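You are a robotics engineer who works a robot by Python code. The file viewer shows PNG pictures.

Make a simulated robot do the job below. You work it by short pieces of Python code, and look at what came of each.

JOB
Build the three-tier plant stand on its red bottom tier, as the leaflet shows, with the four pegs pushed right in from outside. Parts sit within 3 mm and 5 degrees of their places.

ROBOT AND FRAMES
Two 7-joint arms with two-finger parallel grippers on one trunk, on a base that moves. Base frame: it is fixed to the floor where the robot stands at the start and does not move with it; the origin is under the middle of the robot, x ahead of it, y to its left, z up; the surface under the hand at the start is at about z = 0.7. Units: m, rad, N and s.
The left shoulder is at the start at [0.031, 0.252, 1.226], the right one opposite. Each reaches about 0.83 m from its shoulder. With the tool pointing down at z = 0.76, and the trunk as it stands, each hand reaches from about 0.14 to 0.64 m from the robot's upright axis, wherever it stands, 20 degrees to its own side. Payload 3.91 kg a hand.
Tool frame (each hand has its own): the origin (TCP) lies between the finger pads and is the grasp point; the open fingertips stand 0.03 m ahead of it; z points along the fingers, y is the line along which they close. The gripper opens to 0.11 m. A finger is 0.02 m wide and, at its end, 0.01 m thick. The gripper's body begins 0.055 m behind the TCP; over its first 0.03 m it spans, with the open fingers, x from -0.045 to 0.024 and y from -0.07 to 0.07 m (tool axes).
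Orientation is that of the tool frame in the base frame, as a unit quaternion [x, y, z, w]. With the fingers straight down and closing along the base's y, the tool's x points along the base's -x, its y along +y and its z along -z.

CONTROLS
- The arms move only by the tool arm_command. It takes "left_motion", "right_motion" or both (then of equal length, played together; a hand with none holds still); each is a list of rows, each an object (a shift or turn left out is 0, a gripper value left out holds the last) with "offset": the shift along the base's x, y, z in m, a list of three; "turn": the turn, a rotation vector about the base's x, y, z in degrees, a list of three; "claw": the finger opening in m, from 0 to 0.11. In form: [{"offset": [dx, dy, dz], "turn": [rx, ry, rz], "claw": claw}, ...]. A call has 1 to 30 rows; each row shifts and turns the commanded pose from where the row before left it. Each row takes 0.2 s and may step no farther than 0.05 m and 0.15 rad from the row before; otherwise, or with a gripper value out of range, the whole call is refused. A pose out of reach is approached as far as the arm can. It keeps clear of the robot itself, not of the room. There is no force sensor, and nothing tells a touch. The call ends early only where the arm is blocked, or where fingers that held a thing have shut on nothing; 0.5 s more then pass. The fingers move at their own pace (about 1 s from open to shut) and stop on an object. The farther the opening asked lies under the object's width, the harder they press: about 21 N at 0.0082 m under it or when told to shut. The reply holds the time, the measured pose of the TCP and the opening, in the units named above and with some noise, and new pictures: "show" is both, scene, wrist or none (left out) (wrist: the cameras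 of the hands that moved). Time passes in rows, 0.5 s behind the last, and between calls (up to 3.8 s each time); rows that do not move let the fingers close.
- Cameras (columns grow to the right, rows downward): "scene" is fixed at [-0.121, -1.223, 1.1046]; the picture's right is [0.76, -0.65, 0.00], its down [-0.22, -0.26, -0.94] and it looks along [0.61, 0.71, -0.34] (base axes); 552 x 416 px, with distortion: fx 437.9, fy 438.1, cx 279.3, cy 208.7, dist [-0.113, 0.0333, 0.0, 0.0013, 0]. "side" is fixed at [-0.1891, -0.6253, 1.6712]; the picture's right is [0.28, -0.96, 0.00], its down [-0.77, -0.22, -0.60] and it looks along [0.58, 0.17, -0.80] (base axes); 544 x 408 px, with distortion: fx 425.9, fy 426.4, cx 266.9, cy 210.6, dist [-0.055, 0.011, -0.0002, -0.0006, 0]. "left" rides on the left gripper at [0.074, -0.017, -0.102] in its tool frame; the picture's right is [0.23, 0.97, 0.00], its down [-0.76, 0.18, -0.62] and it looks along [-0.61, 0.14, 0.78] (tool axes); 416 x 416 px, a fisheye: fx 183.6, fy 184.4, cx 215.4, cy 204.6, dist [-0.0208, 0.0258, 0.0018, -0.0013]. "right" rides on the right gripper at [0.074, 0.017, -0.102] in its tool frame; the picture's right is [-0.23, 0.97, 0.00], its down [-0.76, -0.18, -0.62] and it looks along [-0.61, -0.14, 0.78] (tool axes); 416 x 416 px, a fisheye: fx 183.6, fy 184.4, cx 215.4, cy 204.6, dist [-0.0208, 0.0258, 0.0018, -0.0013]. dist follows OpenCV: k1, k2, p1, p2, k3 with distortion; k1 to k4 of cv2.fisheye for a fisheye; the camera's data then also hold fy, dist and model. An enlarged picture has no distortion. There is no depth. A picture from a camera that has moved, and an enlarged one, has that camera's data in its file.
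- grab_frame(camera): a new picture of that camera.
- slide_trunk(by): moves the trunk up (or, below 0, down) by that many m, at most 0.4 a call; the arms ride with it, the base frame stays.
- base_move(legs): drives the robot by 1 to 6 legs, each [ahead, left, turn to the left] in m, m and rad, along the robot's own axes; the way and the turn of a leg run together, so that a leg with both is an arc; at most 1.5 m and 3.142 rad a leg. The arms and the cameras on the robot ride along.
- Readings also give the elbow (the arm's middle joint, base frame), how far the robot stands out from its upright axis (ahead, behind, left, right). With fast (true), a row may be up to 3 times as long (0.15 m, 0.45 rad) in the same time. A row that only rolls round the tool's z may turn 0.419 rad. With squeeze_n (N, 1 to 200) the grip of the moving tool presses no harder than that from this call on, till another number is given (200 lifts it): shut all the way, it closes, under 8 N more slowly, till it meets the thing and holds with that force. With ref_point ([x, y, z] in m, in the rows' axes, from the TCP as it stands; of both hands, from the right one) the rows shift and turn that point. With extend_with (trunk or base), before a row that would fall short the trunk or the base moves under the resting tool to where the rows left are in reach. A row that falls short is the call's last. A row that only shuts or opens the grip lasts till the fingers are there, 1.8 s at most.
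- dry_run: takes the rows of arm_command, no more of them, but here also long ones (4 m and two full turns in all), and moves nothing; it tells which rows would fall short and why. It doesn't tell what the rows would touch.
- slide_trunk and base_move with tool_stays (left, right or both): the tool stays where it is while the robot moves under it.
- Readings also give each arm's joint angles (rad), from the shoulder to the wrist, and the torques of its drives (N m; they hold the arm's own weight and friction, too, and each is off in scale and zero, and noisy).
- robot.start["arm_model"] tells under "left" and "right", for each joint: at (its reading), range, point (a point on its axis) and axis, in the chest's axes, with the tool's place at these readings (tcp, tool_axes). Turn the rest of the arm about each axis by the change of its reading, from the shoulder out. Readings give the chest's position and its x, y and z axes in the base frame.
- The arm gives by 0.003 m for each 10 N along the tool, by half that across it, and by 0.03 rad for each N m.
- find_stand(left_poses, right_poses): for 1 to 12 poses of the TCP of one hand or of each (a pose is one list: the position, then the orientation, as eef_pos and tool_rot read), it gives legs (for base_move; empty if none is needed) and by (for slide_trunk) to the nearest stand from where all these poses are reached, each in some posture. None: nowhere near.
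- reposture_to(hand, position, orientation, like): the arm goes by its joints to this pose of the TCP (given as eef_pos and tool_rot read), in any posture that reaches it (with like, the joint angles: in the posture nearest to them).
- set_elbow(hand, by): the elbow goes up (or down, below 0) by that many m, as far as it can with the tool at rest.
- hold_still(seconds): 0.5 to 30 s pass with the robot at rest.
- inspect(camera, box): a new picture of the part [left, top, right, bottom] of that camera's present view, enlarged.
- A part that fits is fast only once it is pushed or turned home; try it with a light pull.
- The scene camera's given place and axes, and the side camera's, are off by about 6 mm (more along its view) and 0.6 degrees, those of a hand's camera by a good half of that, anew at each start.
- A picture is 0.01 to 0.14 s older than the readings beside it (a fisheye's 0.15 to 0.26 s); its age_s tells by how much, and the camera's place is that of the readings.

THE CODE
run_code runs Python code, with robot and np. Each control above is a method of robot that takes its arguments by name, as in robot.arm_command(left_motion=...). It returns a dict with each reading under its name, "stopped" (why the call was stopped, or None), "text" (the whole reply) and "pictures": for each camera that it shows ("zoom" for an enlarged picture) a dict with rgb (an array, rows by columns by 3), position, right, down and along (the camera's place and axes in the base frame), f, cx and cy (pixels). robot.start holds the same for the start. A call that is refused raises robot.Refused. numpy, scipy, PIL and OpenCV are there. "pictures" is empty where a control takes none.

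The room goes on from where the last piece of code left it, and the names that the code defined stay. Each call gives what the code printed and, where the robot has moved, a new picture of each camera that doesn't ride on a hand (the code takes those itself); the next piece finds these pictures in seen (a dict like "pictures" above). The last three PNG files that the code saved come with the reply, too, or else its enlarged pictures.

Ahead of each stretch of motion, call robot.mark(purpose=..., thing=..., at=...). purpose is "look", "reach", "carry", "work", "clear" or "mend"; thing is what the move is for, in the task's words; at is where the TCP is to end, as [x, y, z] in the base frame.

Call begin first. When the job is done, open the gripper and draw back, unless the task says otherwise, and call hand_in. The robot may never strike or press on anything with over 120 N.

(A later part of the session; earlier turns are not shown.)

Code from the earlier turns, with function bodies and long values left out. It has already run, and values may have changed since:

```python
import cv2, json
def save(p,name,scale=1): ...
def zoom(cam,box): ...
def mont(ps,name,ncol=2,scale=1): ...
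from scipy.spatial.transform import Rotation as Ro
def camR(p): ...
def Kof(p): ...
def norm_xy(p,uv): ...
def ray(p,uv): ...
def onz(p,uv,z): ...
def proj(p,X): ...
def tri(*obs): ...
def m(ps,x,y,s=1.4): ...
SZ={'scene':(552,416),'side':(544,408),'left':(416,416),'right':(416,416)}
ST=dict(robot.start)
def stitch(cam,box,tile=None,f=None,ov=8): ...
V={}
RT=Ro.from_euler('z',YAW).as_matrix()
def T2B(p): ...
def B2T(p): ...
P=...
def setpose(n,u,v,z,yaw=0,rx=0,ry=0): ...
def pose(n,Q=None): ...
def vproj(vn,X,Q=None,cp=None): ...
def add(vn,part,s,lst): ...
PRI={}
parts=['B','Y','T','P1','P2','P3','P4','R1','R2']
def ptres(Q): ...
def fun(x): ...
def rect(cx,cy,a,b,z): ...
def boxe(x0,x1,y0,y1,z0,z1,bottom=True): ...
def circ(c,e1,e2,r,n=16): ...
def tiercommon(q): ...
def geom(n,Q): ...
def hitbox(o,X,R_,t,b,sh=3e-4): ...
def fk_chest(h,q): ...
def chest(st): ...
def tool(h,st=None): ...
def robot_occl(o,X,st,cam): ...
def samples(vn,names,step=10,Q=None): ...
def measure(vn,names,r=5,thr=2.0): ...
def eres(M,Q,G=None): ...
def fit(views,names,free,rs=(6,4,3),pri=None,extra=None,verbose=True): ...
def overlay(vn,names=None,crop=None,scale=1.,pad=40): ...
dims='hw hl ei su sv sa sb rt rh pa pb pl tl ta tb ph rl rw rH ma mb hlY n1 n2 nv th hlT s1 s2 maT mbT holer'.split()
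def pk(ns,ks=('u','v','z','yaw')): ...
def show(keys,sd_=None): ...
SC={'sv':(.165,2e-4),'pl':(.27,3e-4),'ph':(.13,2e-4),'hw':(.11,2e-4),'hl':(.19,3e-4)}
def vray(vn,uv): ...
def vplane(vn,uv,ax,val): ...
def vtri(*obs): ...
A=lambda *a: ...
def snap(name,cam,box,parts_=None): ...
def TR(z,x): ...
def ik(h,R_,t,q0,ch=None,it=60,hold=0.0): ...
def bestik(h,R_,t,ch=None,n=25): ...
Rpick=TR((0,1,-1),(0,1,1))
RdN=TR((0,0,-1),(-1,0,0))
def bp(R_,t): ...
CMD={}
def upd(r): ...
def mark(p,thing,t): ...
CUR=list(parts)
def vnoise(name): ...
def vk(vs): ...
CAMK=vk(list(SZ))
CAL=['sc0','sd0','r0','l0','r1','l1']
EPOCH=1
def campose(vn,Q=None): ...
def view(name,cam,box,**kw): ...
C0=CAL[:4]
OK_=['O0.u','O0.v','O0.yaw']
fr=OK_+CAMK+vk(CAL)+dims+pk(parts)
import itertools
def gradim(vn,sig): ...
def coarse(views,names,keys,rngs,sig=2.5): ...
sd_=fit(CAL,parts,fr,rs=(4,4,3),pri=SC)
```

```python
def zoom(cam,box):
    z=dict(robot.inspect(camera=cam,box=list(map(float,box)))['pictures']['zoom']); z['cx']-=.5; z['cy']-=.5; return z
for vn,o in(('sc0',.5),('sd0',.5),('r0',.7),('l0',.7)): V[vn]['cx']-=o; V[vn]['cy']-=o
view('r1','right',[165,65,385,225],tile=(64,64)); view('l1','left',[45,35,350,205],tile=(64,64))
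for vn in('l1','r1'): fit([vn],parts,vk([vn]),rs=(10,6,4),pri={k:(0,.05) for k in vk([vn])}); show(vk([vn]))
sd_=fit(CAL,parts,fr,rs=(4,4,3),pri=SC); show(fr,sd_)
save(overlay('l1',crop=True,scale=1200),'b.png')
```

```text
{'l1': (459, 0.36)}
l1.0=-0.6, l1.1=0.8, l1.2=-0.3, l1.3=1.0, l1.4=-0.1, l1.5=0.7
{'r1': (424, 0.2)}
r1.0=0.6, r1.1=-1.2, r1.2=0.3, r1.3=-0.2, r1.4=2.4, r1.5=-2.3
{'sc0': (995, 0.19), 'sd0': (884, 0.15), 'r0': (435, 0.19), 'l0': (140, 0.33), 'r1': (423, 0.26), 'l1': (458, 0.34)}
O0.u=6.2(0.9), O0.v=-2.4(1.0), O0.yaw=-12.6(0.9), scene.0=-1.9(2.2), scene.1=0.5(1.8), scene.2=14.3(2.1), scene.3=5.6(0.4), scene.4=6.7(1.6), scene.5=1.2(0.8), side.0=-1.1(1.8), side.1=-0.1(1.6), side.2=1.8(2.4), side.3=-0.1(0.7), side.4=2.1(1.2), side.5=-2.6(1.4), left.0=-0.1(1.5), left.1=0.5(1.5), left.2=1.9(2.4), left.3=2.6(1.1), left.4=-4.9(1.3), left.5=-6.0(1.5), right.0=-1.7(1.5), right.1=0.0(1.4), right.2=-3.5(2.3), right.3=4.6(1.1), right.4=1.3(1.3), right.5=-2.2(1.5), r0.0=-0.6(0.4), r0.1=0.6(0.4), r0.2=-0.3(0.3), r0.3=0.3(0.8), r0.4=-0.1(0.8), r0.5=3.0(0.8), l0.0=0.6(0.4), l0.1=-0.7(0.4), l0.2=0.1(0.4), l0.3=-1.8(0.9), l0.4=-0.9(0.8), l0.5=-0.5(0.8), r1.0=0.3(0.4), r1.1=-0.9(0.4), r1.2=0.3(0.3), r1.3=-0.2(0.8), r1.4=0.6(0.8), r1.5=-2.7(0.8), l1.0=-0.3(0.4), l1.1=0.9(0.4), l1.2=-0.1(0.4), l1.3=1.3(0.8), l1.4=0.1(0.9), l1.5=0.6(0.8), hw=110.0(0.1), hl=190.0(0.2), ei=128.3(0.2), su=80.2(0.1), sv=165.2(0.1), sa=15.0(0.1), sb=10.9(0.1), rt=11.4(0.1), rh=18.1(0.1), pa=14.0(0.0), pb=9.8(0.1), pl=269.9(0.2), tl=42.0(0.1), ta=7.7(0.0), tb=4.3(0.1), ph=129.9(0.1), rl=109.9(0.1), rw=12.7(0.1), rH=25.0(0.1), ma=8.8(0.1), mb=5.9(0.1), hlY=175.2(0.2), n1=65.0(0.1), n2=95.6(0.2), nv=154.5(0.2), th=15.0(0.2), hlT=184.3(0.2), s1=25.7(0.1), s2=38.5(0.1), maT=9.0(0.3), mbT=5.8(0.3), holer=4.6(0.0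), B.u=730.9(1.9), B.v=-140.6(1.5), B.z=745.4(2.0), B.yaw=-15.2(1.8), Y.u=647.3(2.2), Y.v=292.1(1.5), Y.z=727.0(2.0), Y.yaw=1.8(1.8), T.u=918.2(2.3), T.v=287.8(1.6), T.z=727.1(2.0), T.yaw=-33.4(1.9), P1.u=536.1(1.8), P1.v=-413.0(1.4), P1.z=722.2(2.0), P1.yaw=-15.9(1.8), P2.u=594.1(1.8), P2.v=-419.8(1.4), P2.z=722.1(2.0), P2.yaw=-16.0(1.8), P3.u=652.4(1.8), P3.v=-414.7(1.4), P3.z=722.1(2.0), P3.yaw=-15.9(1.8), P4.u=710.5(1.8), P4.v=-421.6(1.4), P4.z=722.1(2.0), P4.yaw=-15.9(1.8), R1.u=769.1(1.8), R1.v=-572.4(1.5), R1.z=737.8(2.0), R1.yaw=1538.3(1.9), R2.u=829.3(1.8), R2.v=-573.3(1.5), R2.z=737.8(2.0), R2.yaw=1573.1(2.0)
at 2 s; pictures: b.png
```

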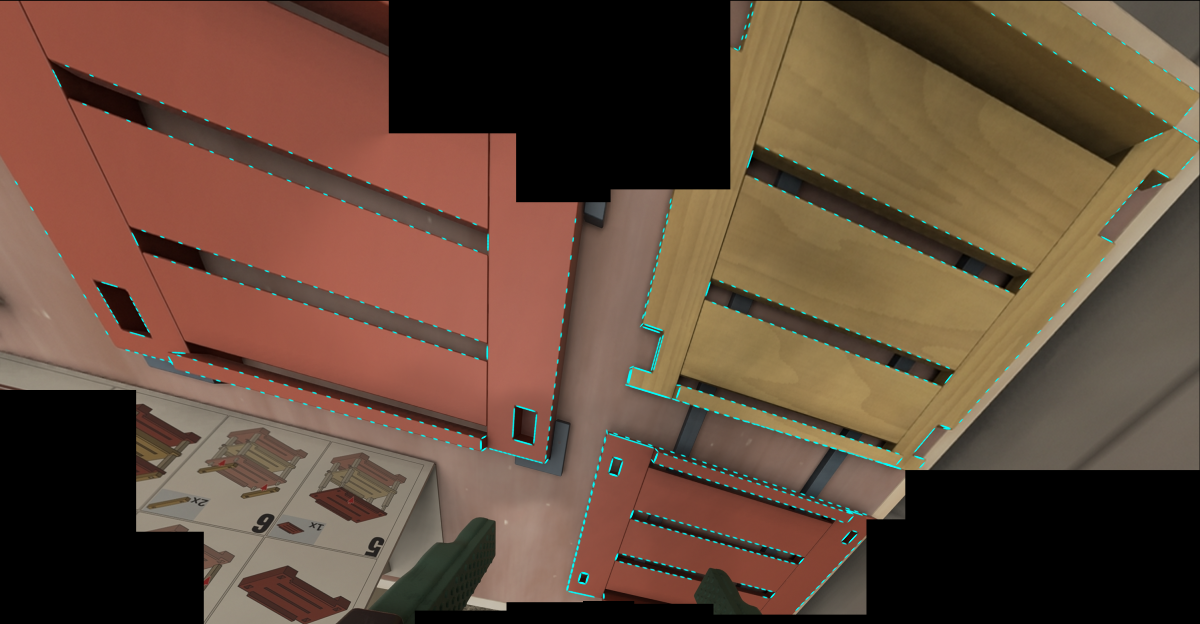

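```python
for vn in('r0','r1','l0','l1'):
    v=V[vn];R_,t=chest(v['st']); print(vn,(B2T(v['position'])-t)@R_,Ro.from_matrix(R_.T@RT.T@camR(v)).as_rotvec(),(tool(v['cam'],v['st'])[1]-t)@R_,fk_chest(v['cam'],v['st'][v['cam']+'_joint angles'])[1])
def vnoise(name):
    for k in range(6): P['%s.%d'%(name,k)]=0.; PRI['%s.%d'%(name,k)]=(0,.001 if k<3 else .003)
for k in vk(CAL): PRI[k]=(0,.001 if k[-1] in '012' else .003)
sd_=fit(CAL,parts,fr,rs=(4,4,3),pri=SC); show(fr,sd_)
```

```text
r0 [ 0.3424 -0.564  -0.1199] [1.8413 1.4279 0.7883] [ 0.4398 -0.5813 -0.1977] [ 0.4405 -0.5802 -0.1983]
r1 [ 0.3424 -0.5645 -0.1225] [1.8406 1.4259 0.7912] [ 0.4397 -0.5813 -0.1985] [ 0.4404 -0.5808 -0.1985]
l0 [ 0.4903  0.2111 -0.0213] [1.451  1.8711 0.8911] [ 0.5877  0.2282 -0.0999] [ 0.5883  0.2281 -0.1003]
l1 [ 0.4914  0.2112 -0.0233] [1.4519 1.8731 0.8885] [ 0.5895  0.2283 -0.1007] [ 0.5884  0.2283 -0.1009]
{'sc0': (995, 0.19), 'sd0': (884, 0.15), 'r0': (440, 0.16), 'l0': (137, 0.2), 'r1': (426, 0.21), 'l1': (459, 0.35)}
O0.u=6.2(1.3), O0.v=-1.8(1.6), O0.yaw=-14.2(2.0), scene.0=-1.2(2.3), scene.1=0.2(1.8), scene.2=14.1(2.2), scene.3=5.5(0.4), scene.4=5.9(1.8), scene.5=1.0(0.9), side.0=-1.1(1.9), side.1=-0.8(1.6), side.2=1.5(2.4), side.3=-0.6(0.7), side.4=2.0(1.3), side.5=-3.2(1.6), left.0=-0.2(1.6), left.1=0.2(1.6), left.2=2.1(2.5), left.3=2.1(2.0), left.4=-3.9(2.0), left.5=-4.7(2.1), right.0=-1.5(1.5), right.1=-0.1(1.5), right.2=-3.7(2.3), right.3=3.3(1.9), right.4=0.9(2.0), right.5=-1.7(2.1), r0.0=-0.7(0.9), r0.1=0.6(0.9), r0.2=-0.4(0.7), r0.3=-0.1(1.9), r0.4=-0.2(1.9), r0.5=4.5(2.1), l0.0=0.8(0.9), l0.1=-0.9(0.9), l0.2=-0.3(0.8), l0.3=-4.5(2.2), l0.4=-1.4(2.0), l0.5=0.6(2.1), r1.0=0.2(0.9), r1.1=-1.1(0.9), r1.2=0.5(0.7), r1.3=0.5(1.9), r1.4=2.9(1.9), r1.5=-3.0(2.2), l1.0=-0.2(0.9), l1.1=1.1(0.9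), l1.2=0.3(0.8), l1.3=-0.5(1.9), l1.4=-0.1(1.9), l1.5=0.4(2.1), hw=110.0(0.1), hl=190.0(0.2), ei=128.2(0.2), su=80.2(0.1), sv=165.2(0.1), sa=15.0(0.1), sb=10.8(0.1), rt=11.4(0.1), rh=18.1(0.1), pa=14.0(0.0), pb=9.8(0.1), pl=270.0(0.2), tl=42.0(0.1), ta=7.7(0.0), tb=4.3(0.1), ph=130.0(0.1), rl=109.9(0.1), rw=12.7(0.1), rH=25.0(0.1), ma=8.8(0.1), mb=5.9(0.1), hlY=175.1(0.2), n1=65.0(0.1), n2=95.5(0.2), nv=154.5(0.2), th=15.0(0.2), hlT=184.3(0.2), s1=25.7(0.1), s2=38.5(0.1), maT=9.0(0.3), mbT=5.9(0.3), holer=4.6(0.0), B.u=730.7(2.0), B.v=-140.5(1.6), B.z=745.6(2.0), B.yaw=-15.8(2.3), Y.u=647.5(2.5), Y.v=292.0(1.6), Y.z=727.2(2.0), Y.yaw=1.1(2.3), T.u=918.3(2.5), T.v=287.6(1.8), T.z=727.3(2.1), T.yaw=-34.1(2.3), P1.u=535.7(1.9), P1.v=-412.6(1.6), P1.z=722.3(2.0), P1.yaw=-16.6(2.3), P2.u=593.8(1.9), P2.v=-419.6(1.6), P2.z=722.3(2.0), P2.yaw=-16.8(2.3), P3.u=652.1(1.9), P3.v=-414.5(1.6), P3.z=722.3(2.0), P3.yaw=-16.7(2.3), P4.u=710.2(1.9), P4.v=-421.5(1.6), P4.z=722.3(2.0), P4.yaw=-16.7(2.3), R1.u=768.7(2.0), R1.v=-572.4(1.6), R1.z=738.0(2.0), R1.yaw=1537.6(2.4), R2.u=828.9(2.0), R2.v=-573.4(1.6), R2.z=738.0(2.0), R2.yaw=1572.5(2.5)
at 2 s; pictures: none, as the robot has not moved
```

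```python
def resplot(vn,names=None,size=1200,k=15):
    M=measure(vn,names or V[vn]['parts'],4); im=V[vn]['rgb']; s=size/max(im.shape[:2]); im=cv2.resize(im,None,fx=s,fy=s,interpolation=cv2.INTER_AREA)
    for m_,e in zip(M,eres(M,P)):
        for p,n,x,w in zip(m_[4],m_[5],e,m_[6]):
            cv2.line(im,tuple((p*s).astype(int)),tuple((p*s-n*x/w*k).astype(int)),(0,255,255),1,cv2.LINE_AA); cv2.circle(im,tuple((p*s).astype(int)),1,(255,255,255),-1)
    return im
FK_=[c+'.f' for c in SZ]
for k in FK_: P[k]=0.; PRI[k]=(0,.005)
sd_=fit(CAL,parts,fr+FK_,rs=(4,4,3),pri=SC); show(FK_,sd_)
save(resplot('l1',size=1600),'a.png');save(resplot('r1',size=1500),'b.png')
```

```text
{'sc0': (994, 0.19), 'sd0': (885, 0.14), 'r0': (441, 0.16), 'l0': (139, 0.2), 'r1': (426, 0.21), 'l1': (458, 0.35)}
scene.f=0.9(1.3), side.f=0.9(2.3), left.f=1.5(1.8), right.f=0.3(2.0)
at 2 s; pictures: a.png, b.png
```

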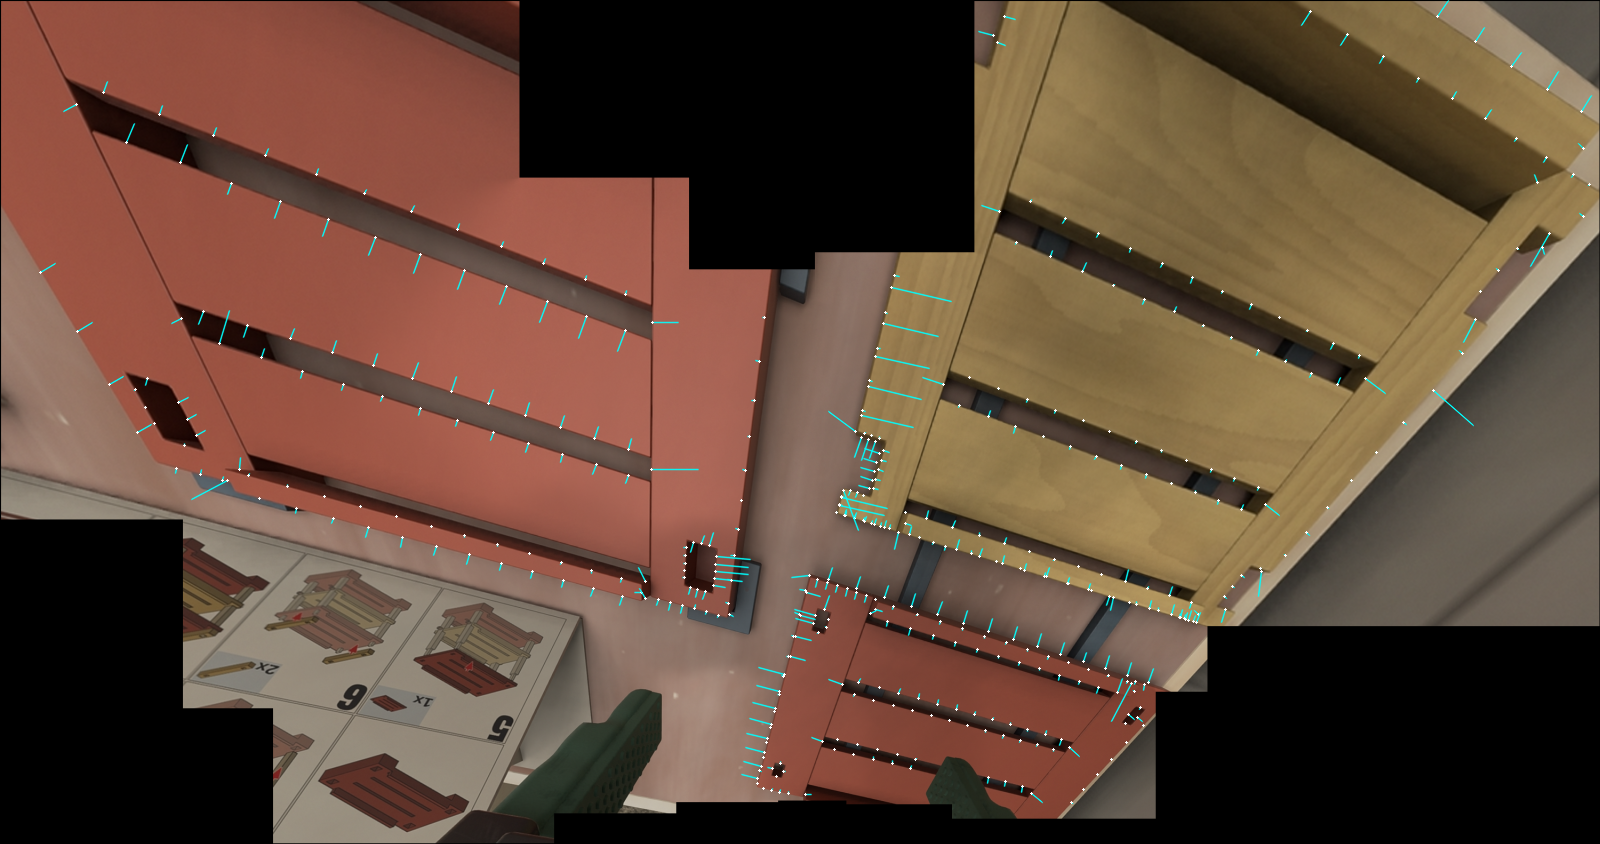

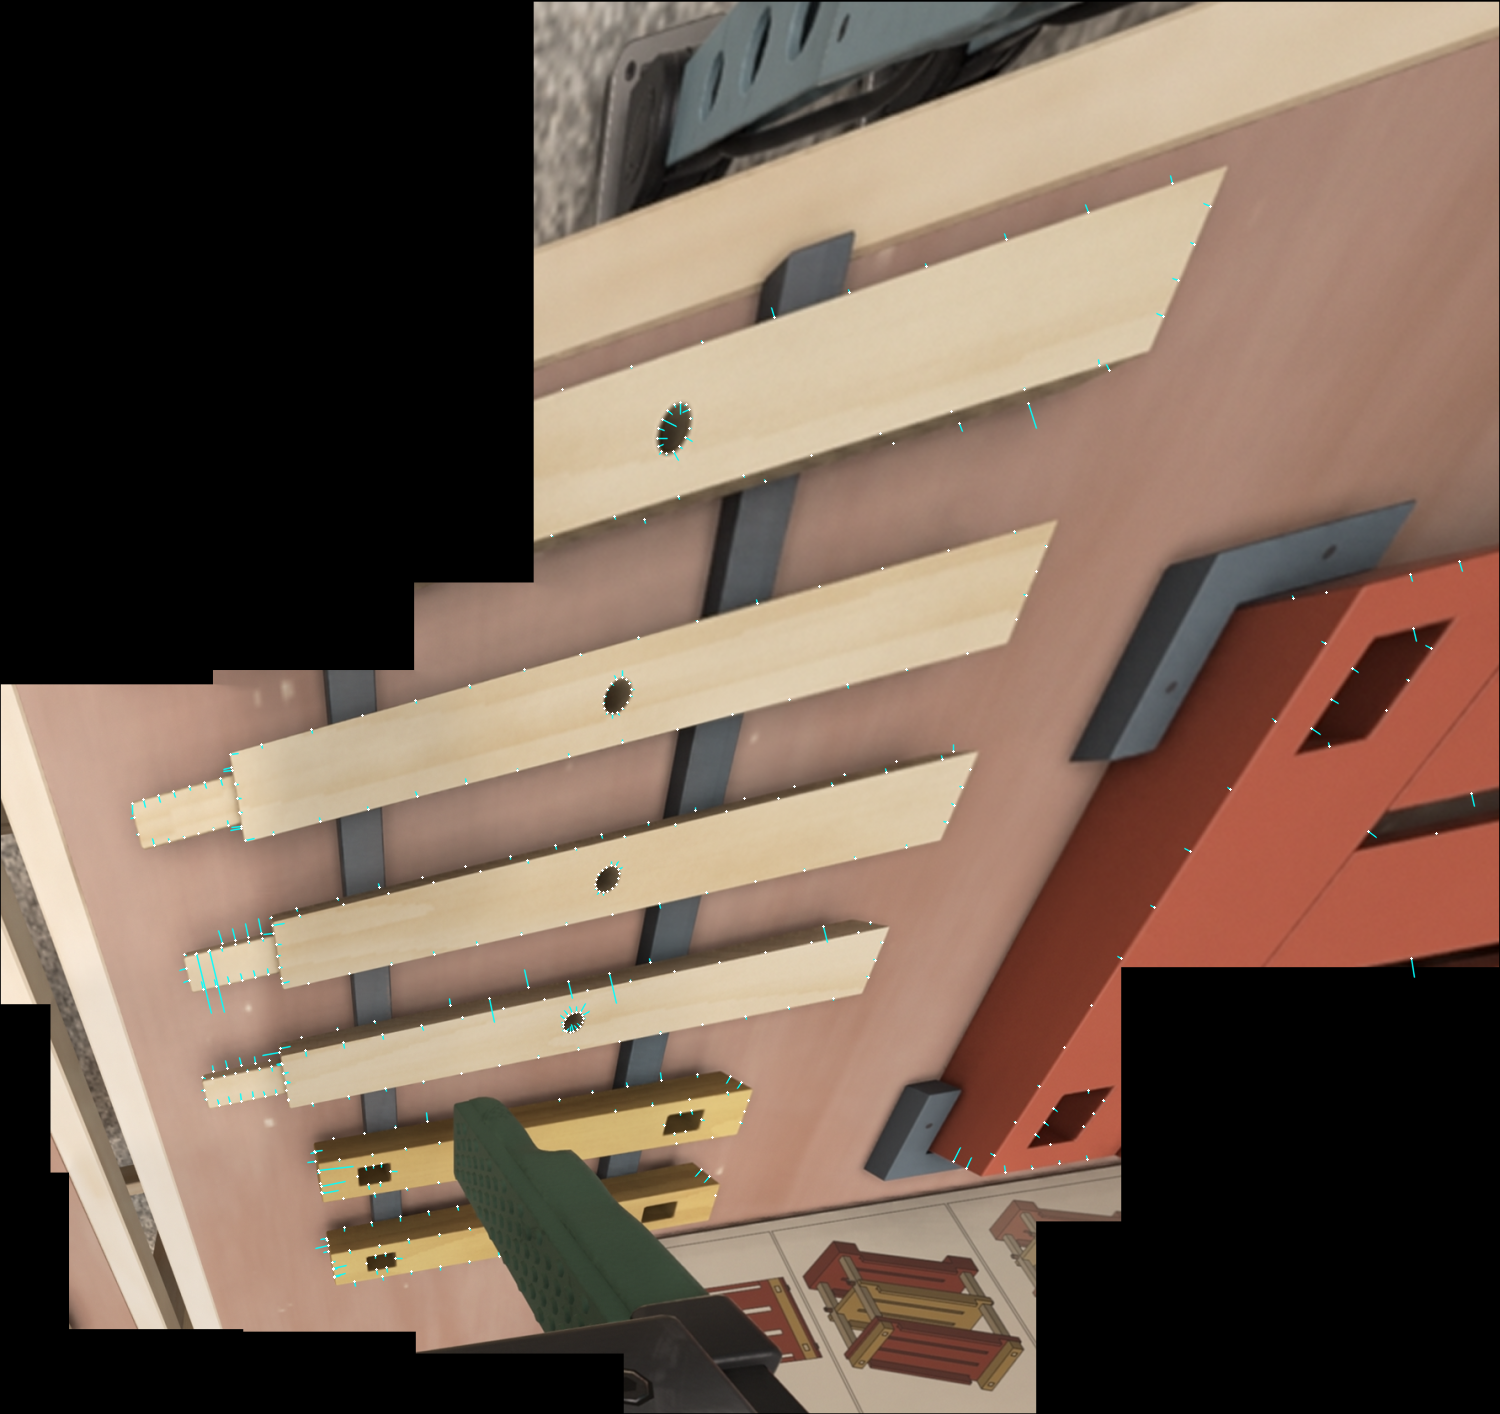

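```python
for k in FK_: P[k]=0.
MOUNT={}
for h,vs in(('right',['r0','r1']),('left',['l0','l1'])):
    MOUNT[h]=(Ro.from_matrix([tool(h,V[vn]['st'])[0].T@RT.T@camR(V[vn]) for vn in vs]).mean().as_matrix(),A(.074,.017 if h=='right' else -.017,-.102))
P.update(fw=.01,fz=.03,fg=.055); setpose('F',0,0,0)
_geom0=geom
def geom(n,Q):
    if n[0]=='F':
        w,z,g=Q['fw'],Q['fz'],Q['fg']; e=[]
        for s in(-1,1): e+=[((w,s*g,-.04),(w,s*g,z-.002)),((-w,s*g,-.04),(-w,s*g,z-.002)),((-w+.002,s*g,z),(w-.002,s*g,z))]
        return np.array(e),np.array([(-.03,.027,-.073,.073,-.125,-.05)])
    return _geom0(n,Q)
_ro0=robot_occl
def robot_occl(o,X,st,cam): return np.zeros(len(X),bool) if st is None else _ro0(o,X,st,cam)
_er0=eres
def eres(M,Q,G=None):
    if G is not None and 'F' not in G: G['F']=geom('F',Q)[0]
    return _er0(M,Q,G)
for h,box in(('right',[95,145,345,255]),('left',[85,145,340,255])):
    v=stitch(h,box,f=700); v.update(_R=MOUNT[h][0],_t=MOUNT[h][1],ep=99,st=None,parts=['F']); V['f'+h[0]]=v
mont([overlay('fr',crop=True,scale=1400),overlay('fl',crop=True,scale=1400)],'a.png',ncol=1)

def Rz(a): return Ro.from_euler('z',a).as_matrix()
def rv(R_): return Ro.from_matrix(R_).as_rotvec()
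def ex(w): return Ro.from_rotvec(w).as_matrix()
for h in('left','right'): CMD[h]=(*tool(h),.11)
def path(start,wps,v=.042,w=.135,n=None,sm=1.6):
    "smooth poses through waypoints (R,t,claw[,speed factor]); returns list of poses, one a row"
    W=[start]; cs=[0]
    for p in wps:
        q=(W[-1][0] if p[0] is None else p[0],W[-1][1] if p[1] is None else np.array(p[1],float),W[-1][2] if len(p)<3 or p[2] is None else p[2])
        cs.append(cs[-1]+max(np.linalg.norm(q[1]-W[-1][1])/v,np.linalg.norm(rv(q[0]@W[-1][0].T))/w,1e-3)/(p[3] if len(p)>3 else 1)); W.append(q)
    def at(c):
        c=min(max(c,0),cs[-1]); i=min(np.searchsorted(cs,c,'right')-1,len(W)-2); s=(c-cs[i])/(cs[i+1]-cs[i])
        return ex(rv(W[i+1][0]@W[i][0].T)*s)@W[i][0],W[i][1]+(W[i+1][1]-W[i][1])*s,W[i+1][2]
    Tt=cs[-1]+sm; n=n or int(np.ceil(Tt)); out=[]
    for k in range(1,n+1):
        c=np.clip(Tt*k/n-np.linspace(0,sm,15),0,cs[-1]); a=at(c.mean())
        out.append((a[0],np.mean([at(x)[1] for x in c],0),a[2]))
    return out
def rows(start,ps):
    out=[];a=start
    for p in ps:
        out.append(dict(offset=[float(x) for x in T2B(p[1]-a[1])],turn=[float(x) for x in np.degrees(T2B(rv(p[0]@a[0].T)))],claw=float(p[2]))); a=p
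    return out
def dry(**k): return robot.dry_run(**{h+'_motion':rows(CMD[h],ps) for h,ps in k.items()})['text']
def run(quiet=False,opts={},**k):
    n=len(next(iter(k.values()))); 
    for i in range(0,n,30):
        r=robot.arm_command(**{h+'_motion':rows(CMD[h],ps[i:i+30]) for h,ps in k.items()},**opts); upd(r)
        for h,ps in k.items(): CMD[h]=ps[i:i+30][-1]
        bad=r.get('stopped') or any(np.linalg.norm(tool(h)[1]-CMD[h][1])>.012 for h in k)
        if bad: print(r['text']); raise RuntimeError('stopped or off')
    for h in k:
        R_,t=tool(h); print(h,'t=%.1f'%ST['time_s'],'pos',t,'err mm',((t-CMD[h][1])*1000).round(1),'mrad',(rv(R_@CMD[h][0].T)*1000).round(1),'gap',ST[h+'_finger_gap'],'\n   q',ST[h+'_joint angles'],'tq',ST[h+'_joint torques'],'chest',chest(ST)[1])
    return r
def boxpts(b,d=.008):
    g=[np.linspace(b[2*i],b[2*i+1],max(2,int((b[2*i+1]-b[2*i])/d)+1)) for i in range(3)]; X=np.array(np.meshgrid(*g)).reshape(3,-1).T
    return X[np.any([(X[:,i]==b[2*i])|(X[:,i]==b[2*i+1]) for i in range(3)],0)]
def sdbox(X,R_,t,b):
    l=(X-t)@R_; d=np.maximum(np.array(b[0::2])-l,l-np.array(b[1::2])); return np.linalg.norm(np.maximum(d,0),axis=1)+np.minimum(d.max(1),0)
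def obstacles(skip=()):
    I=np.eye(3);z=np.zeros(3)
    o=[('table',I,z,(.485,1.12,-.79,.51,.6,.70)),('holder',I,z,(.515,.555,-.215,-.055,.7,.732)),('wall',I,z,(-1,2,.545,.7,0,2)),
       ('leaflet',ex(A(0,.51,0)),A(.882,-.3,.7),(0,.01,-.215,.215,0,.305))]
    for n in CUR:
        if n not in skip: o+=[(n,*pose(n),b) for b in geom(n,P)[1]]
    return o
def clear(h,ps,held=None,skip=()):
    s=1 if h=='right' else -1; res={}; ob=obstacles(skip)
    fixed=dict(body=boxpts((-.045,.026,-.07,.07,-.125,-.055),.012),wrist=boxpts((-.05,.05,-.05,.05,-.245,-.125),.02),cam=boxpts((.05,.108,s*.02-.025,s*.02+.025,-.14,-.088),.012))
    if held: fixed['held']=np.concatenate([boxpts(b) for b in geom(held[0],P)[1]])@held[1].T+held[2]
    for i,(R_,t,g) in enumerate(ps):
        g=g/2; fixed['fing']=np.concatenate([boxpts(b,.01) for b in[(-.01,.01,g,g+.01,0,.03),(-.01,.01,-g-.01,-g,0,.03),(-.012,.012,g,g+.017,-.055,.002),(-.012,.012,-g-.017,-g,-.055,.002)]])
        for k,X in fixed.items():
            X=X@R_.T+t
            for n,Rb,tb_,b in ob:
                d=sdbox(X,Rb,tb_,b).min()
                if d<res.get((k,n),(.025,))[0]: res[(k,n)]=(d,i)
    return ', '.join('%s-%s %.0f@%d'%(*k,d*1000,i) for k,(d,i) in sorted(res.items(),key=lambda x:x[1]))+' /%d rows'%len(ps)
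def postgrasp(n):
    R_,t=pose(n); return Rz(P[n+'.yaw'])@Rpick,t+R_@A(0,.012,.154)
Rg,tg=postgrasp('P4')
pr=path(CMD['right'],[(Rg,tg+A(0,-.025,.06),.048)])
pl_=path(CMD['left'],[(Rz(-.5)@RdN,(.60,.27,.91),.027)],n=len(pr))
print(clear('right',pr),clear('left',pl_),clear('right',path(pr[-1],[(Rg,tg)]))); print(dry(right=pr,left=pl_))
```

```text
/15 rows  /15 rows fing-P3 3@3, body-R1 3@3, fing-table 6@3, fing-R1 7@3, body-P4 9@3, body-P3 9@3, fing-P4 10@2 /4 rows
every row is in reach
at 2 s; pictures: scene, side, a.png
```

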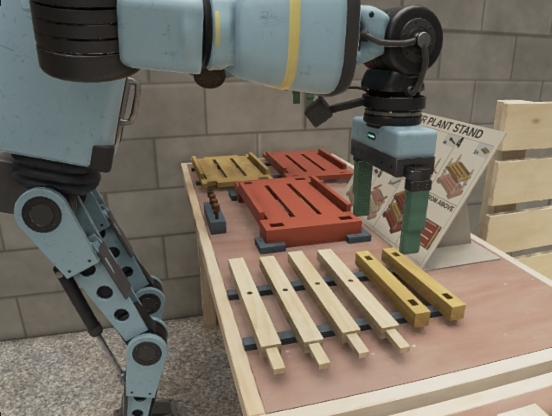

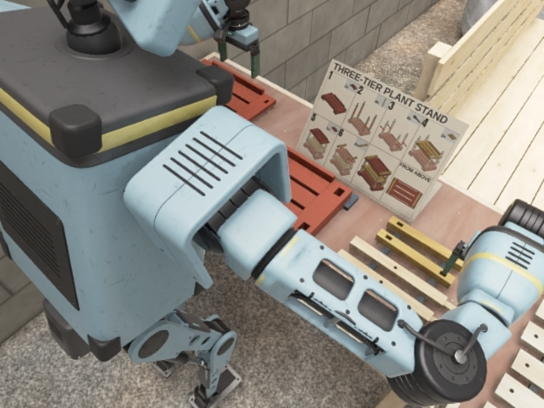

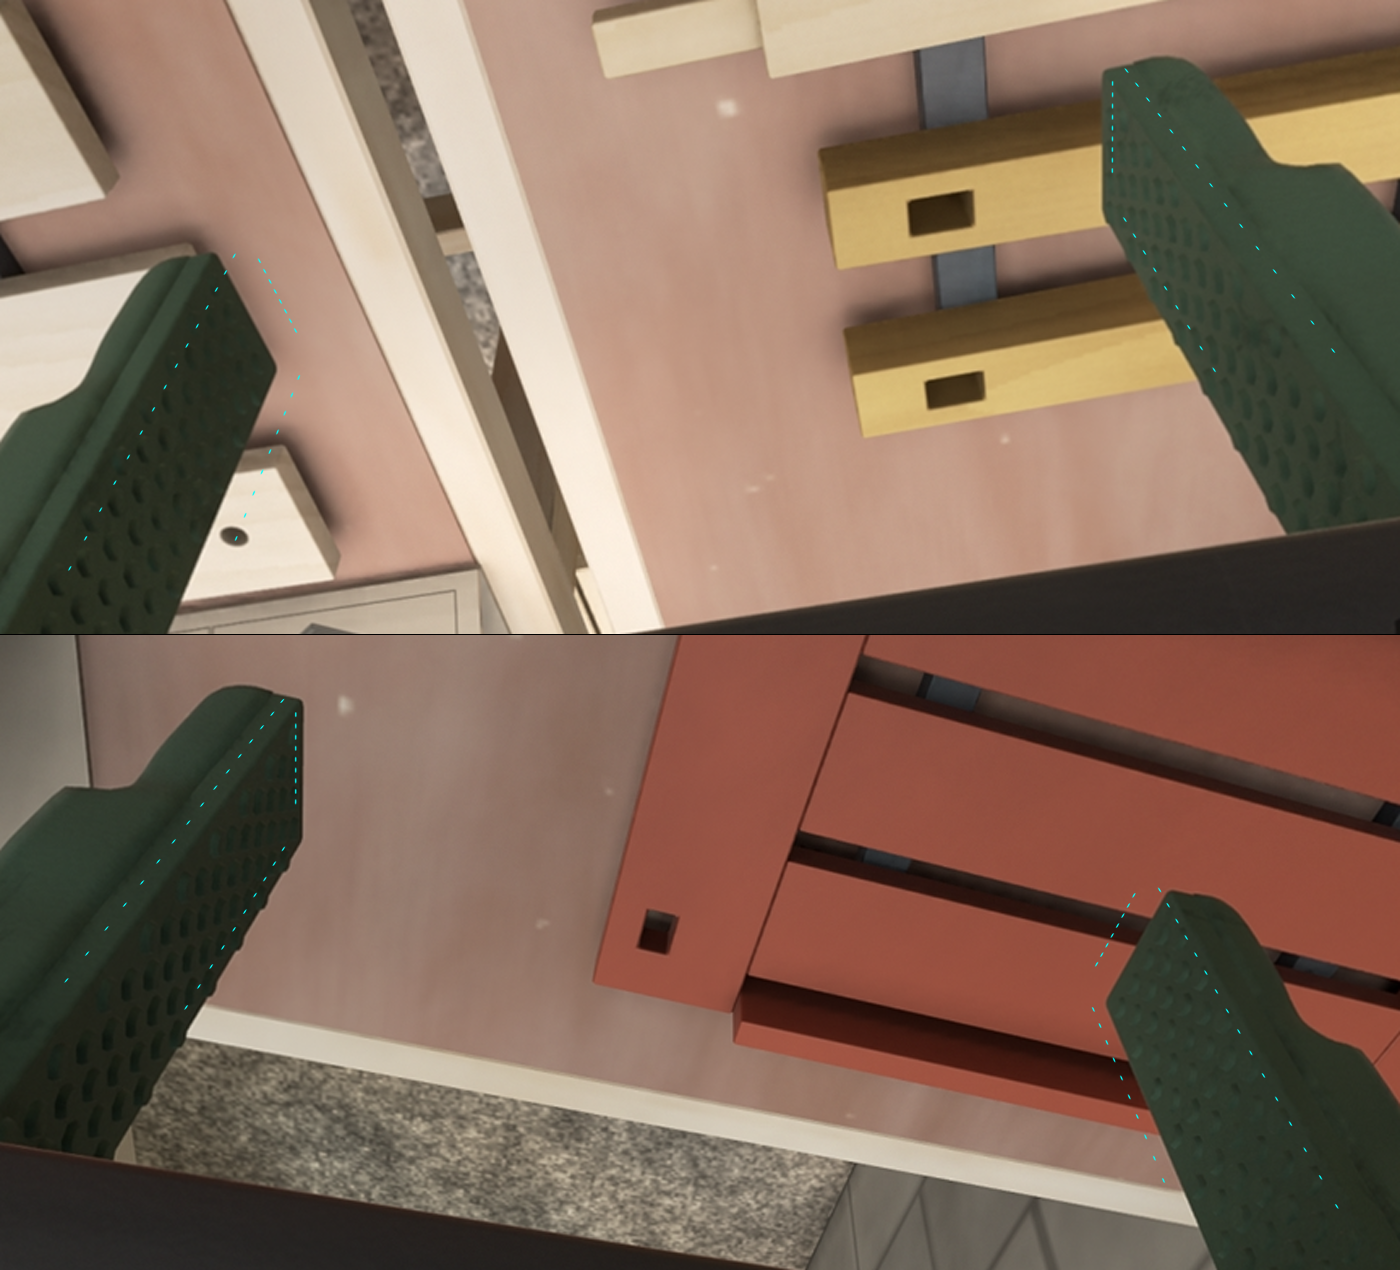

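```python
FP={'fw':(.01,.0015),'fz':(.03,.002),'fg':(.055,.0003)}
for h in('right','left'):
    g=np.arange(-.005,.0051,.0005); print(coarse(['f'+h[0]],['F'],[h+'.0',h+'.1',h+'.2'],[g,g,np.arange(-.006,.0061,.001)]))
fit(['fr','fl'],['F'],vk(['left','right'])+list(FP),pri=FP,rs=(8,5,4)); show(vk(['left','right'])+list(FP))
mont([overlay('fr',crop=True,scale=1400),overlay('fl',crop=True,scale=1400)],'a.png',ncol=1)
```

```text
(np.float64(223.39279192222295), (np.float64(0.002999999999999993), np.float64(-0.003000000000000002), np.float64(0.004)))
(np.float64(232.34752474250553), (np.float64(-0.001500000000000003), np.float64(-0.003000000000000002), np.float64(0.003000000000000001)))
{'fr': (33, 0.26), 'fl': (36, 0.51)}
left.0=-2.3, left.1=-1.2, left.2=3.3, left.3=1.9, left.4=-2.6, left.5=-5.6, right.0=1.5, right.1=-1.7, right.2=-1.4, right.3=0.4, right.4=0.1, right.5=-2.6, fw=9.8, fz=28.2, fg=55.0
at 2 s; pictures: a.png
```

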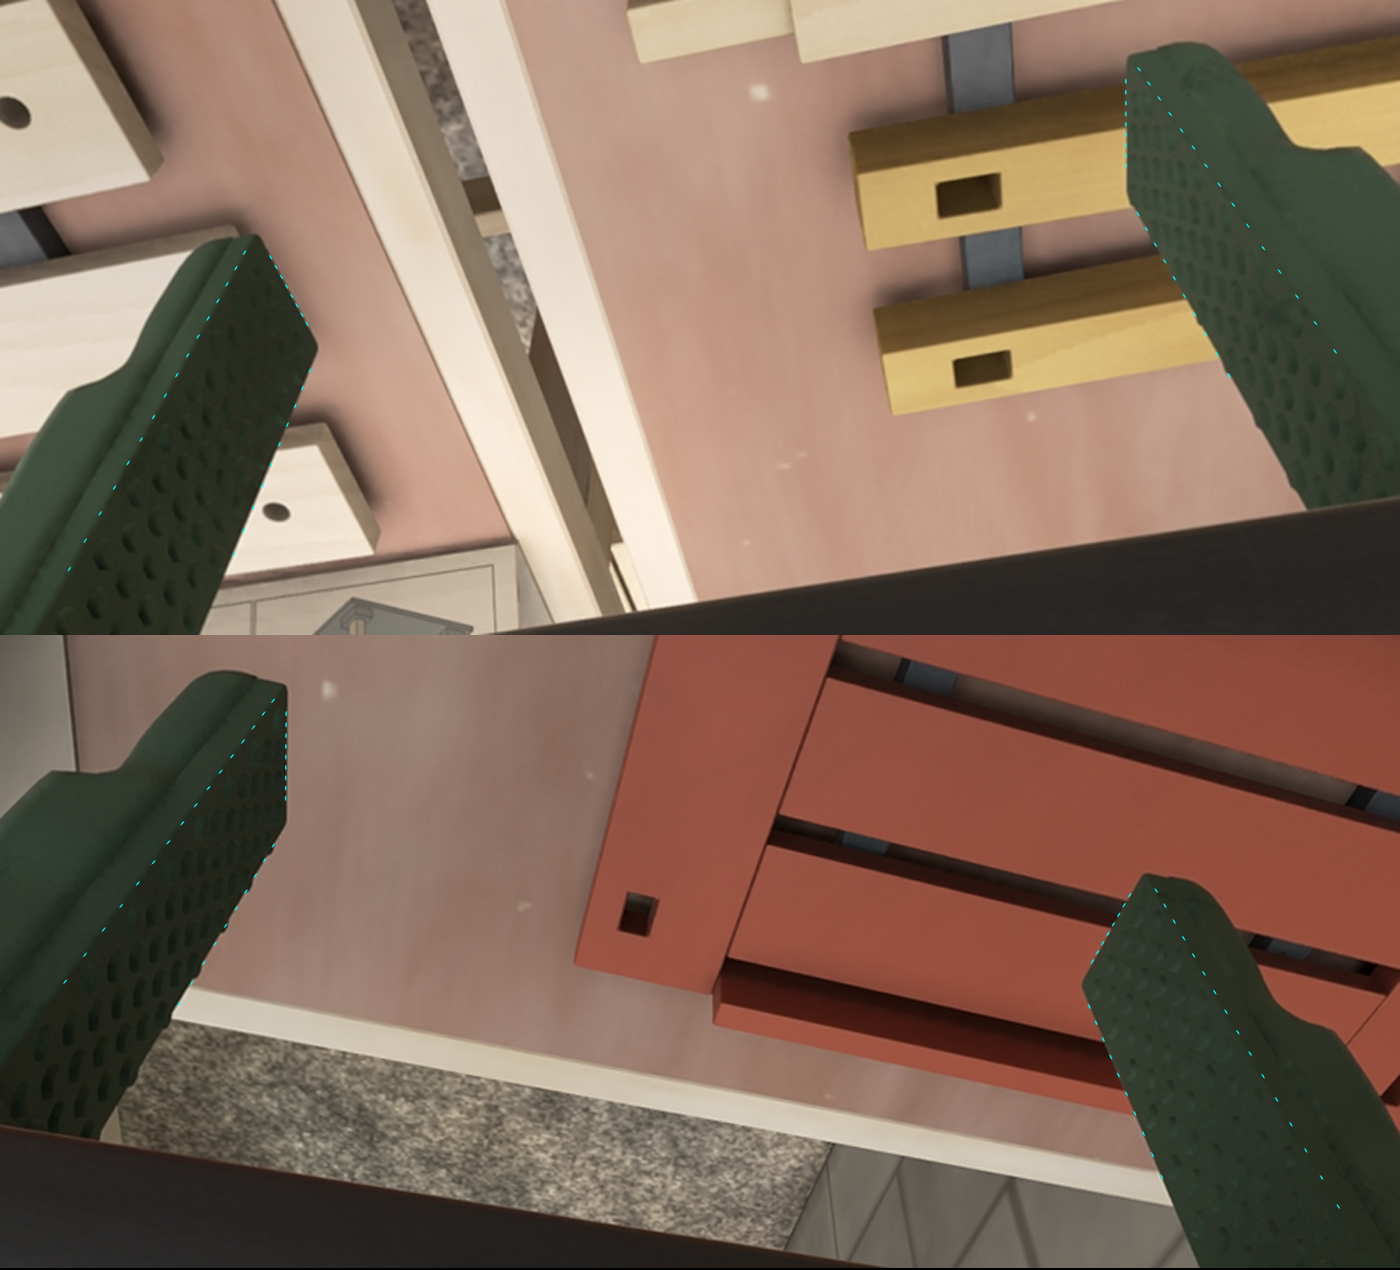

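```python
CAL=['sc0','sd0','r0','l0','r1','l1','fr','fl']
def calib(extra_parts=[],rs=(4,3)):
    fr=OK_+CAMK+vk(CAL)+dims+list(FP)+pk(parts)+extra_parts
    sd_=fit(CAL,parts+['F'],fr,rs=rs,pri={**SC,**FP}); show(OK_+CAMK+vk(CAL)+list(FP)+pk(['B','P4','Y','T']),sd_)
for vn in('r0','l0','r1','l1'):
    g=np.arange(-.006,.0061,.001); coarse([vn],parts,vk([vn])[:3],[g,g,g[::2]]); fit([vn],parts,vk([vn]),pri={k:(0,.05) for k in vk([vn])})
calib()
a_=np.radians(40); Rpick=TR((0,np.sin(a_),-np.cos(a_)),(0,1,1))
def postgrasp(n):
    R_,t=pose(n); return Rz(P[n+'.yaw'])@Rpick,t+R_@A(0,.013,.153)
Rg,tg=postgrasp('P4')
pr=path(CMD['right'],[(Rg,tg+A(0,-.02,.055),.043)])
pl_=path(CMD['left'],[(Rz(-.5)@RdN,(.60,.27,.91),.027)],n=len(pr))
print(clear('right',pr),clear('left',pl_),clear('right',path(pr[-1],[(Rg,tg)])))
mark('reach','first post',tg)
run(right=pr,left=pl_)
mont([robot.grab_frame(camera=c)['pictures'][c] for c in('left','right')],'a.png',scale=1.5)
```

```text
{'r0': (442, 0.16)}
{'l0': (133, 0.18)}
{'r1': (424, 0.18)}
{'l1': (459, 0.37)}
{'sc0': (996, 0.19), 'sd0': (884, 0.14), 'r0': (439, 0.16), 'l0': (143, 0.19), 'r1': (426, 0.22), 'l1': (459, 0.37), 'fr': (33, 0.25), 'fl': (36, 0.29)}
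O0.u=6.5(1.1), O0.v=-2.9(1.3), O0.yaw=-13.7(1.9), scene.0=-1.0(1.6), scene.1=1.3(1.4), scene.2=16.9(1.2), scene.3=5.5(0.4), scene.4=5.8(1.3), scene.5=1.0(0.7), side.0=-2.0(1.4), side.1=-0.7(1.3), side.2=4.8(1.5), side.3=-0.5(0.7), side.4=2.2(1.0), side.5=-3.3(1.1), left.0=-1.9(0.3), left.1=-1.0(0.9), left.2=3.3(1.2), left.3=2.2(1.9), left.4=-5.0(1.8), left.5=-5.7(1.6), right.0=1.1(0.3), right.1=-0.9(0.9), right.2=-1.5(1.2), right.3=3.6(1.8), right.4=2.3(1.8), right.5=-2.8(1.5), r0.0=-0.3(0.8), r0.1=-0.5(0.8), r0.2=-0.2(0.6), r0.3=-0.8(1.6), r0.4=-0.7(1.9), r0.5=2.7(1.9), l0.0=0.3(0.9), l0.1=0.1(0.8), l0.2=-0.5(0.7), l0.3=-1.8(2.0), l0.4=-1.0(1.9), l0.5=1.2(1.9), r1.0=-0.0(0.9), r1.1=-2.6(0.8), r1.2=0.9(0.6), r1.3=-0.1(1.7), r1.4=2.8(1.8), r1.5=-4.3(2.0), l1.0=-0.0(0.9), l1.1=2.6(0.8), l1.2=0.0(0.6), l1.3=1.2(1.6), l1.4=0.1(1.9), l1.5=0.8(2.0), fw=9.7(0.1), fz=27.8(1.3), fg=54.9(0.3), B.u=731.4(0.9), B.v=-140.3(0.8), B.z=744.0(1.5), B.yaw=-15.4(1.5), P4.u=711.0(0.9), P4.v=-420.8(0.8), P4.z=720.6(1.5), P4.yaw=-16.2(1.6), Y.u=648.1(1.2), Y.v=291.6(0.8), Y.z=725.7(1.5), Y.yaw=1.6(1.5), T.u=918.6(1.2), T.v=287.4(0.9), T.z=725.7(1.5), T.yaw=-33.6(1.6)
 /15 rows  /15 rows fing-table 4@2, fing-P3 6@2, fing-P4 7@1, fing-R1 9@2, body-R1 11@2, body-P4 16@2, body-P3 16@2 /3 rows
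right t=6.1 pos [ 0.708  -0.5935  0.7878] err mm [-0.6  0.2 -0.8] mrad [-4.4 -3.   2.9] gap 0.0424 
   q [0.644, 0.754, -0.143, 0.941, 1.419, -1.627, 1.216] tq [13.45, 11.37, 4.35, 4.65, 0.61, -0.38, 0.1] chest [ 0.2892 -0.1234  1.2311]
left t=6.1 pos [0.5962 0.27   0.9114] err mm [-3.8  0.   1.4] mrad [ 2.1  1.9 -0.9] gap 0.0269 
   q [0.73, 1.412, -0.817, 2.196, 1.248, -1.381, 0.248] tq [7.32, 10.48, 5.55, 0.84, -0.3, -0.26, 0.05] chest [ 0.2892 -0.1234  1.2311]
at 6 s; pictures: scene, side, a.png
```

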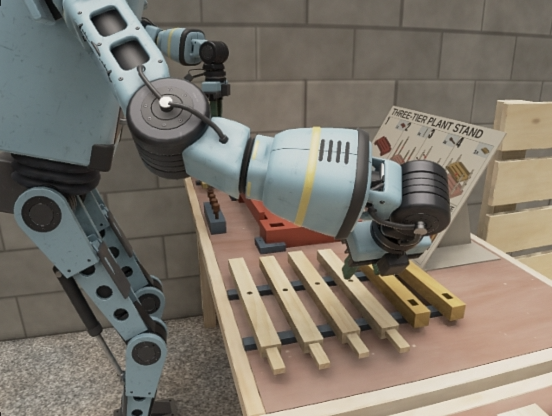

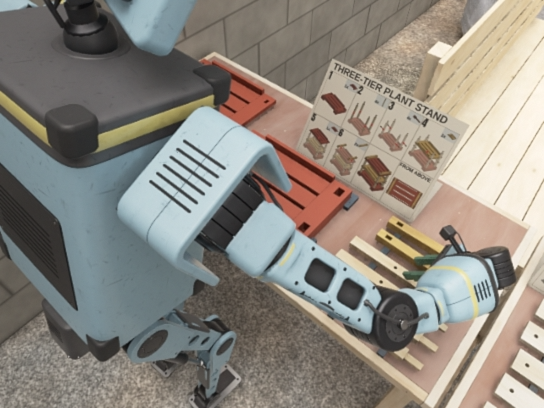

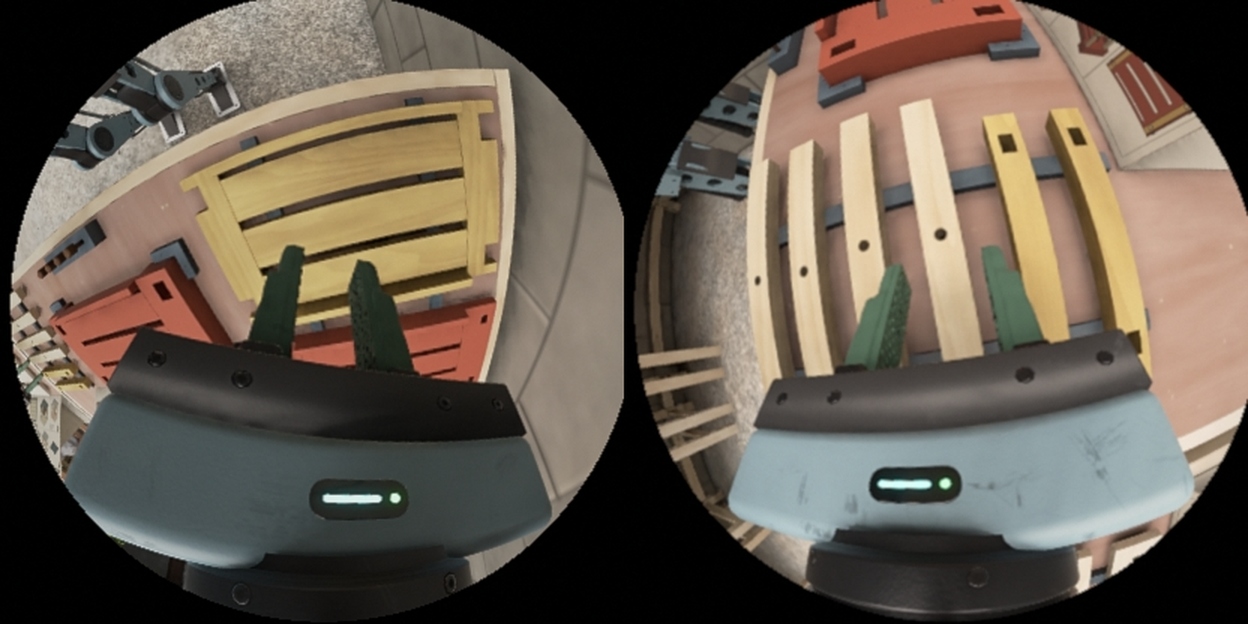

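```python
def locate(vn,names=None,rng=.006):
    names=names or [n for n in V[vn]['parts']]
    g=np.arange(-rng,rng+1e-4,.001); coarse([vn],names,vk([vn])[:3],[g,g,g[::2]],sig=3.5)
    sd_=fit([vn],names,vk([vn]),rs=(10,6,4,3),pri={k:(0,.005 if k[-1] in '012' else .01) for k in vk([vn])}); show(vk([vn]),sd_)
def mount(h):
    d=np.array([P['%s.%d'%(h,k)] for k in range(6)]); R_,t=MOUNT[h]; return R_@ex(d[3:]),t+R_@d[:3]
def vtool(vn):
    Rm,tm=mount(V[vn]['cam']); R_,t=campose(vn); Rt=R_@Rm.T; return Rt,t-Rt@tm
def diff(a,b): return 'mm %s mrad %s'%(((a[1]-b[1])*1000).round(1),(rv(a[0]@b[0].T)*1000).round(1))
view('r2','right',[80,10,340,245]); view('l2','left',[40,55,340,240])
locate('r2');locate('l2')
CAL+=['r2','l2']; calib()
for vn in('r2','l2'): h=V[vn]['cam']; print(h,'vis-cmd',diff(vtool(vn),CMD[h]),'vis-read',diff(vtool(vn),tool(h)))
save(overlay('r2',crop=True,scale=1200),'a.png'); save(zoom('scene',[330,190,460,290]),'b.png',1.5)
```

```text
{'r2': (389, 0.42)}
r2.0=2.1(0.1), r2.1=-8.4(0.1), r2.2=0.6(0.1), r2.3=0.2(0.4), r2.4=-1.5(0.5), r2.5=-12.7(0.3)
{'l2': (133, 0.41)}
l2.0=0.5(0.5), l2.1=-3.0(0.5), l2.2=0.3(0.3), l2.3=1.6(1.0), l2.4=0.5(1.7), l2.5=-11.5(0.8)
{'sc0': (992, 0.2), 'sd0': (883, 0.15), 'r0': (427, 0.17), 'l0': (132, 0.18), 'r1': (427, 0.2), 'l1': (459, 0.35), 'fr': (33, 0.23), 'fl': (33, 0.24), 'r2': (396, 0.31), 'l2': (136, 0.43)}
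O0.u=6.1(1.0), O0.v=-1.1(1.1), O0.yaw=-11.9(1.6), scene.0=-2.4(1.6), scene.1=-1.5(1.1), scene.2=15.6(1.2), scene.3=5.6(0.3), scene.4=6.7(1.3), scene.5=1.4(0.7), side.0=-2.6(1.4), side.1=-2.1(1.2), side.2=2.0(1.3), side.3=-0.4(0.7), side.4=2.5(1.0), side.5=-2.5(1.1), left.0=-1.5(0.3), left.1=0.8(0.7), left.2=0.7(1.0), left.3=2.4(1.7), left.4=-6.7(1.6), left.5=-3.1(1.6), right.0=1.4(0.3), right.1=1.5(0.7), right.2=-4.7(1.0), right.3=4.5(1.5), right.4=1.6(1.5), right.5=0.7(1.5), r0.0=-0.7(0.8), r0.1=-0.8(0.8), r0.2=-1.0(0.5), r0.3=-2.1(1.6), r0.4=-1.1(1.7), r0.5=5.0(1.8), l0.0=0.8(0.9), l0.1=0.3(0.8), l0.2=-0.3(0.7), l0.3=-1.8(2.0), l0.4=-1.2(1.8), l0.5=3.5(1.9), r1.0=-0.3(0.7), r1.1=-0.6(0.6), r1.2=-0.1(0.5), r1.3=-1.7(1.5), r1.4=2.4(1.6), r1.5=-0.1(1.6), l1.0=-0.7(0.7), l1.1=4.7(0.6), l1.2=0.1(0.5), l1.3=1.4(1.5), l1.4=-0.2(1.7), l1.5=4.7(1.6), r2.0=1.4(0.7), r2.1=-3.3(0.7), r2.2=0.7(0.5), r2.3=-0.7(1.6), r2.4=-2.4(1.5), r2.5=-8.1(1.6), l2.0=-0.4(0.8), l2.1=-0.8(0.7), l2.2=0.4(0.5), l2.3=0.7(1.6), l2.4=0.7(1.9), l2.5=-6.9(1.6), fw=9.7(0.1), fz=24.7(1.1), fg=55.1(0.3), B.u=730.6(0.6), B.v=-137.8(0.6), B.z=747.1(1.2), B.yaw=-14.6(1.1), P4.u=710.4(0.6), P4.v=-418.4(0.6), P4.z=723.7(1.2), P4.yaw=-15.1(1.2), Y.u=646.9(0.8), Y.v=294.2(0.6), Y.z=728.8(1.2), Y.yaw=2.6(1.1), T.u=917.5(0.9), T.v=290.2(0.7), T.z=728.9(1.2), T.yaw=-32.9(1.2)
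right vis-cmd mm [ 1.2 -1.  -1. ] mrad [-5.4 -4.3 -3.7] vis-read mm [ 1.8 -1.2 -0.2] mrad [-1.  -1.3 -6.6]
left vis-cmd mm [-5.1 -0.9  1.1] mrad [-1.5  1.1 -7.2] vis-read mm [-1.3 -0.9 -0.3] mrad [-3.6 -0.8 -6.3]
at 6 s; pictures: a.png, b.png
```

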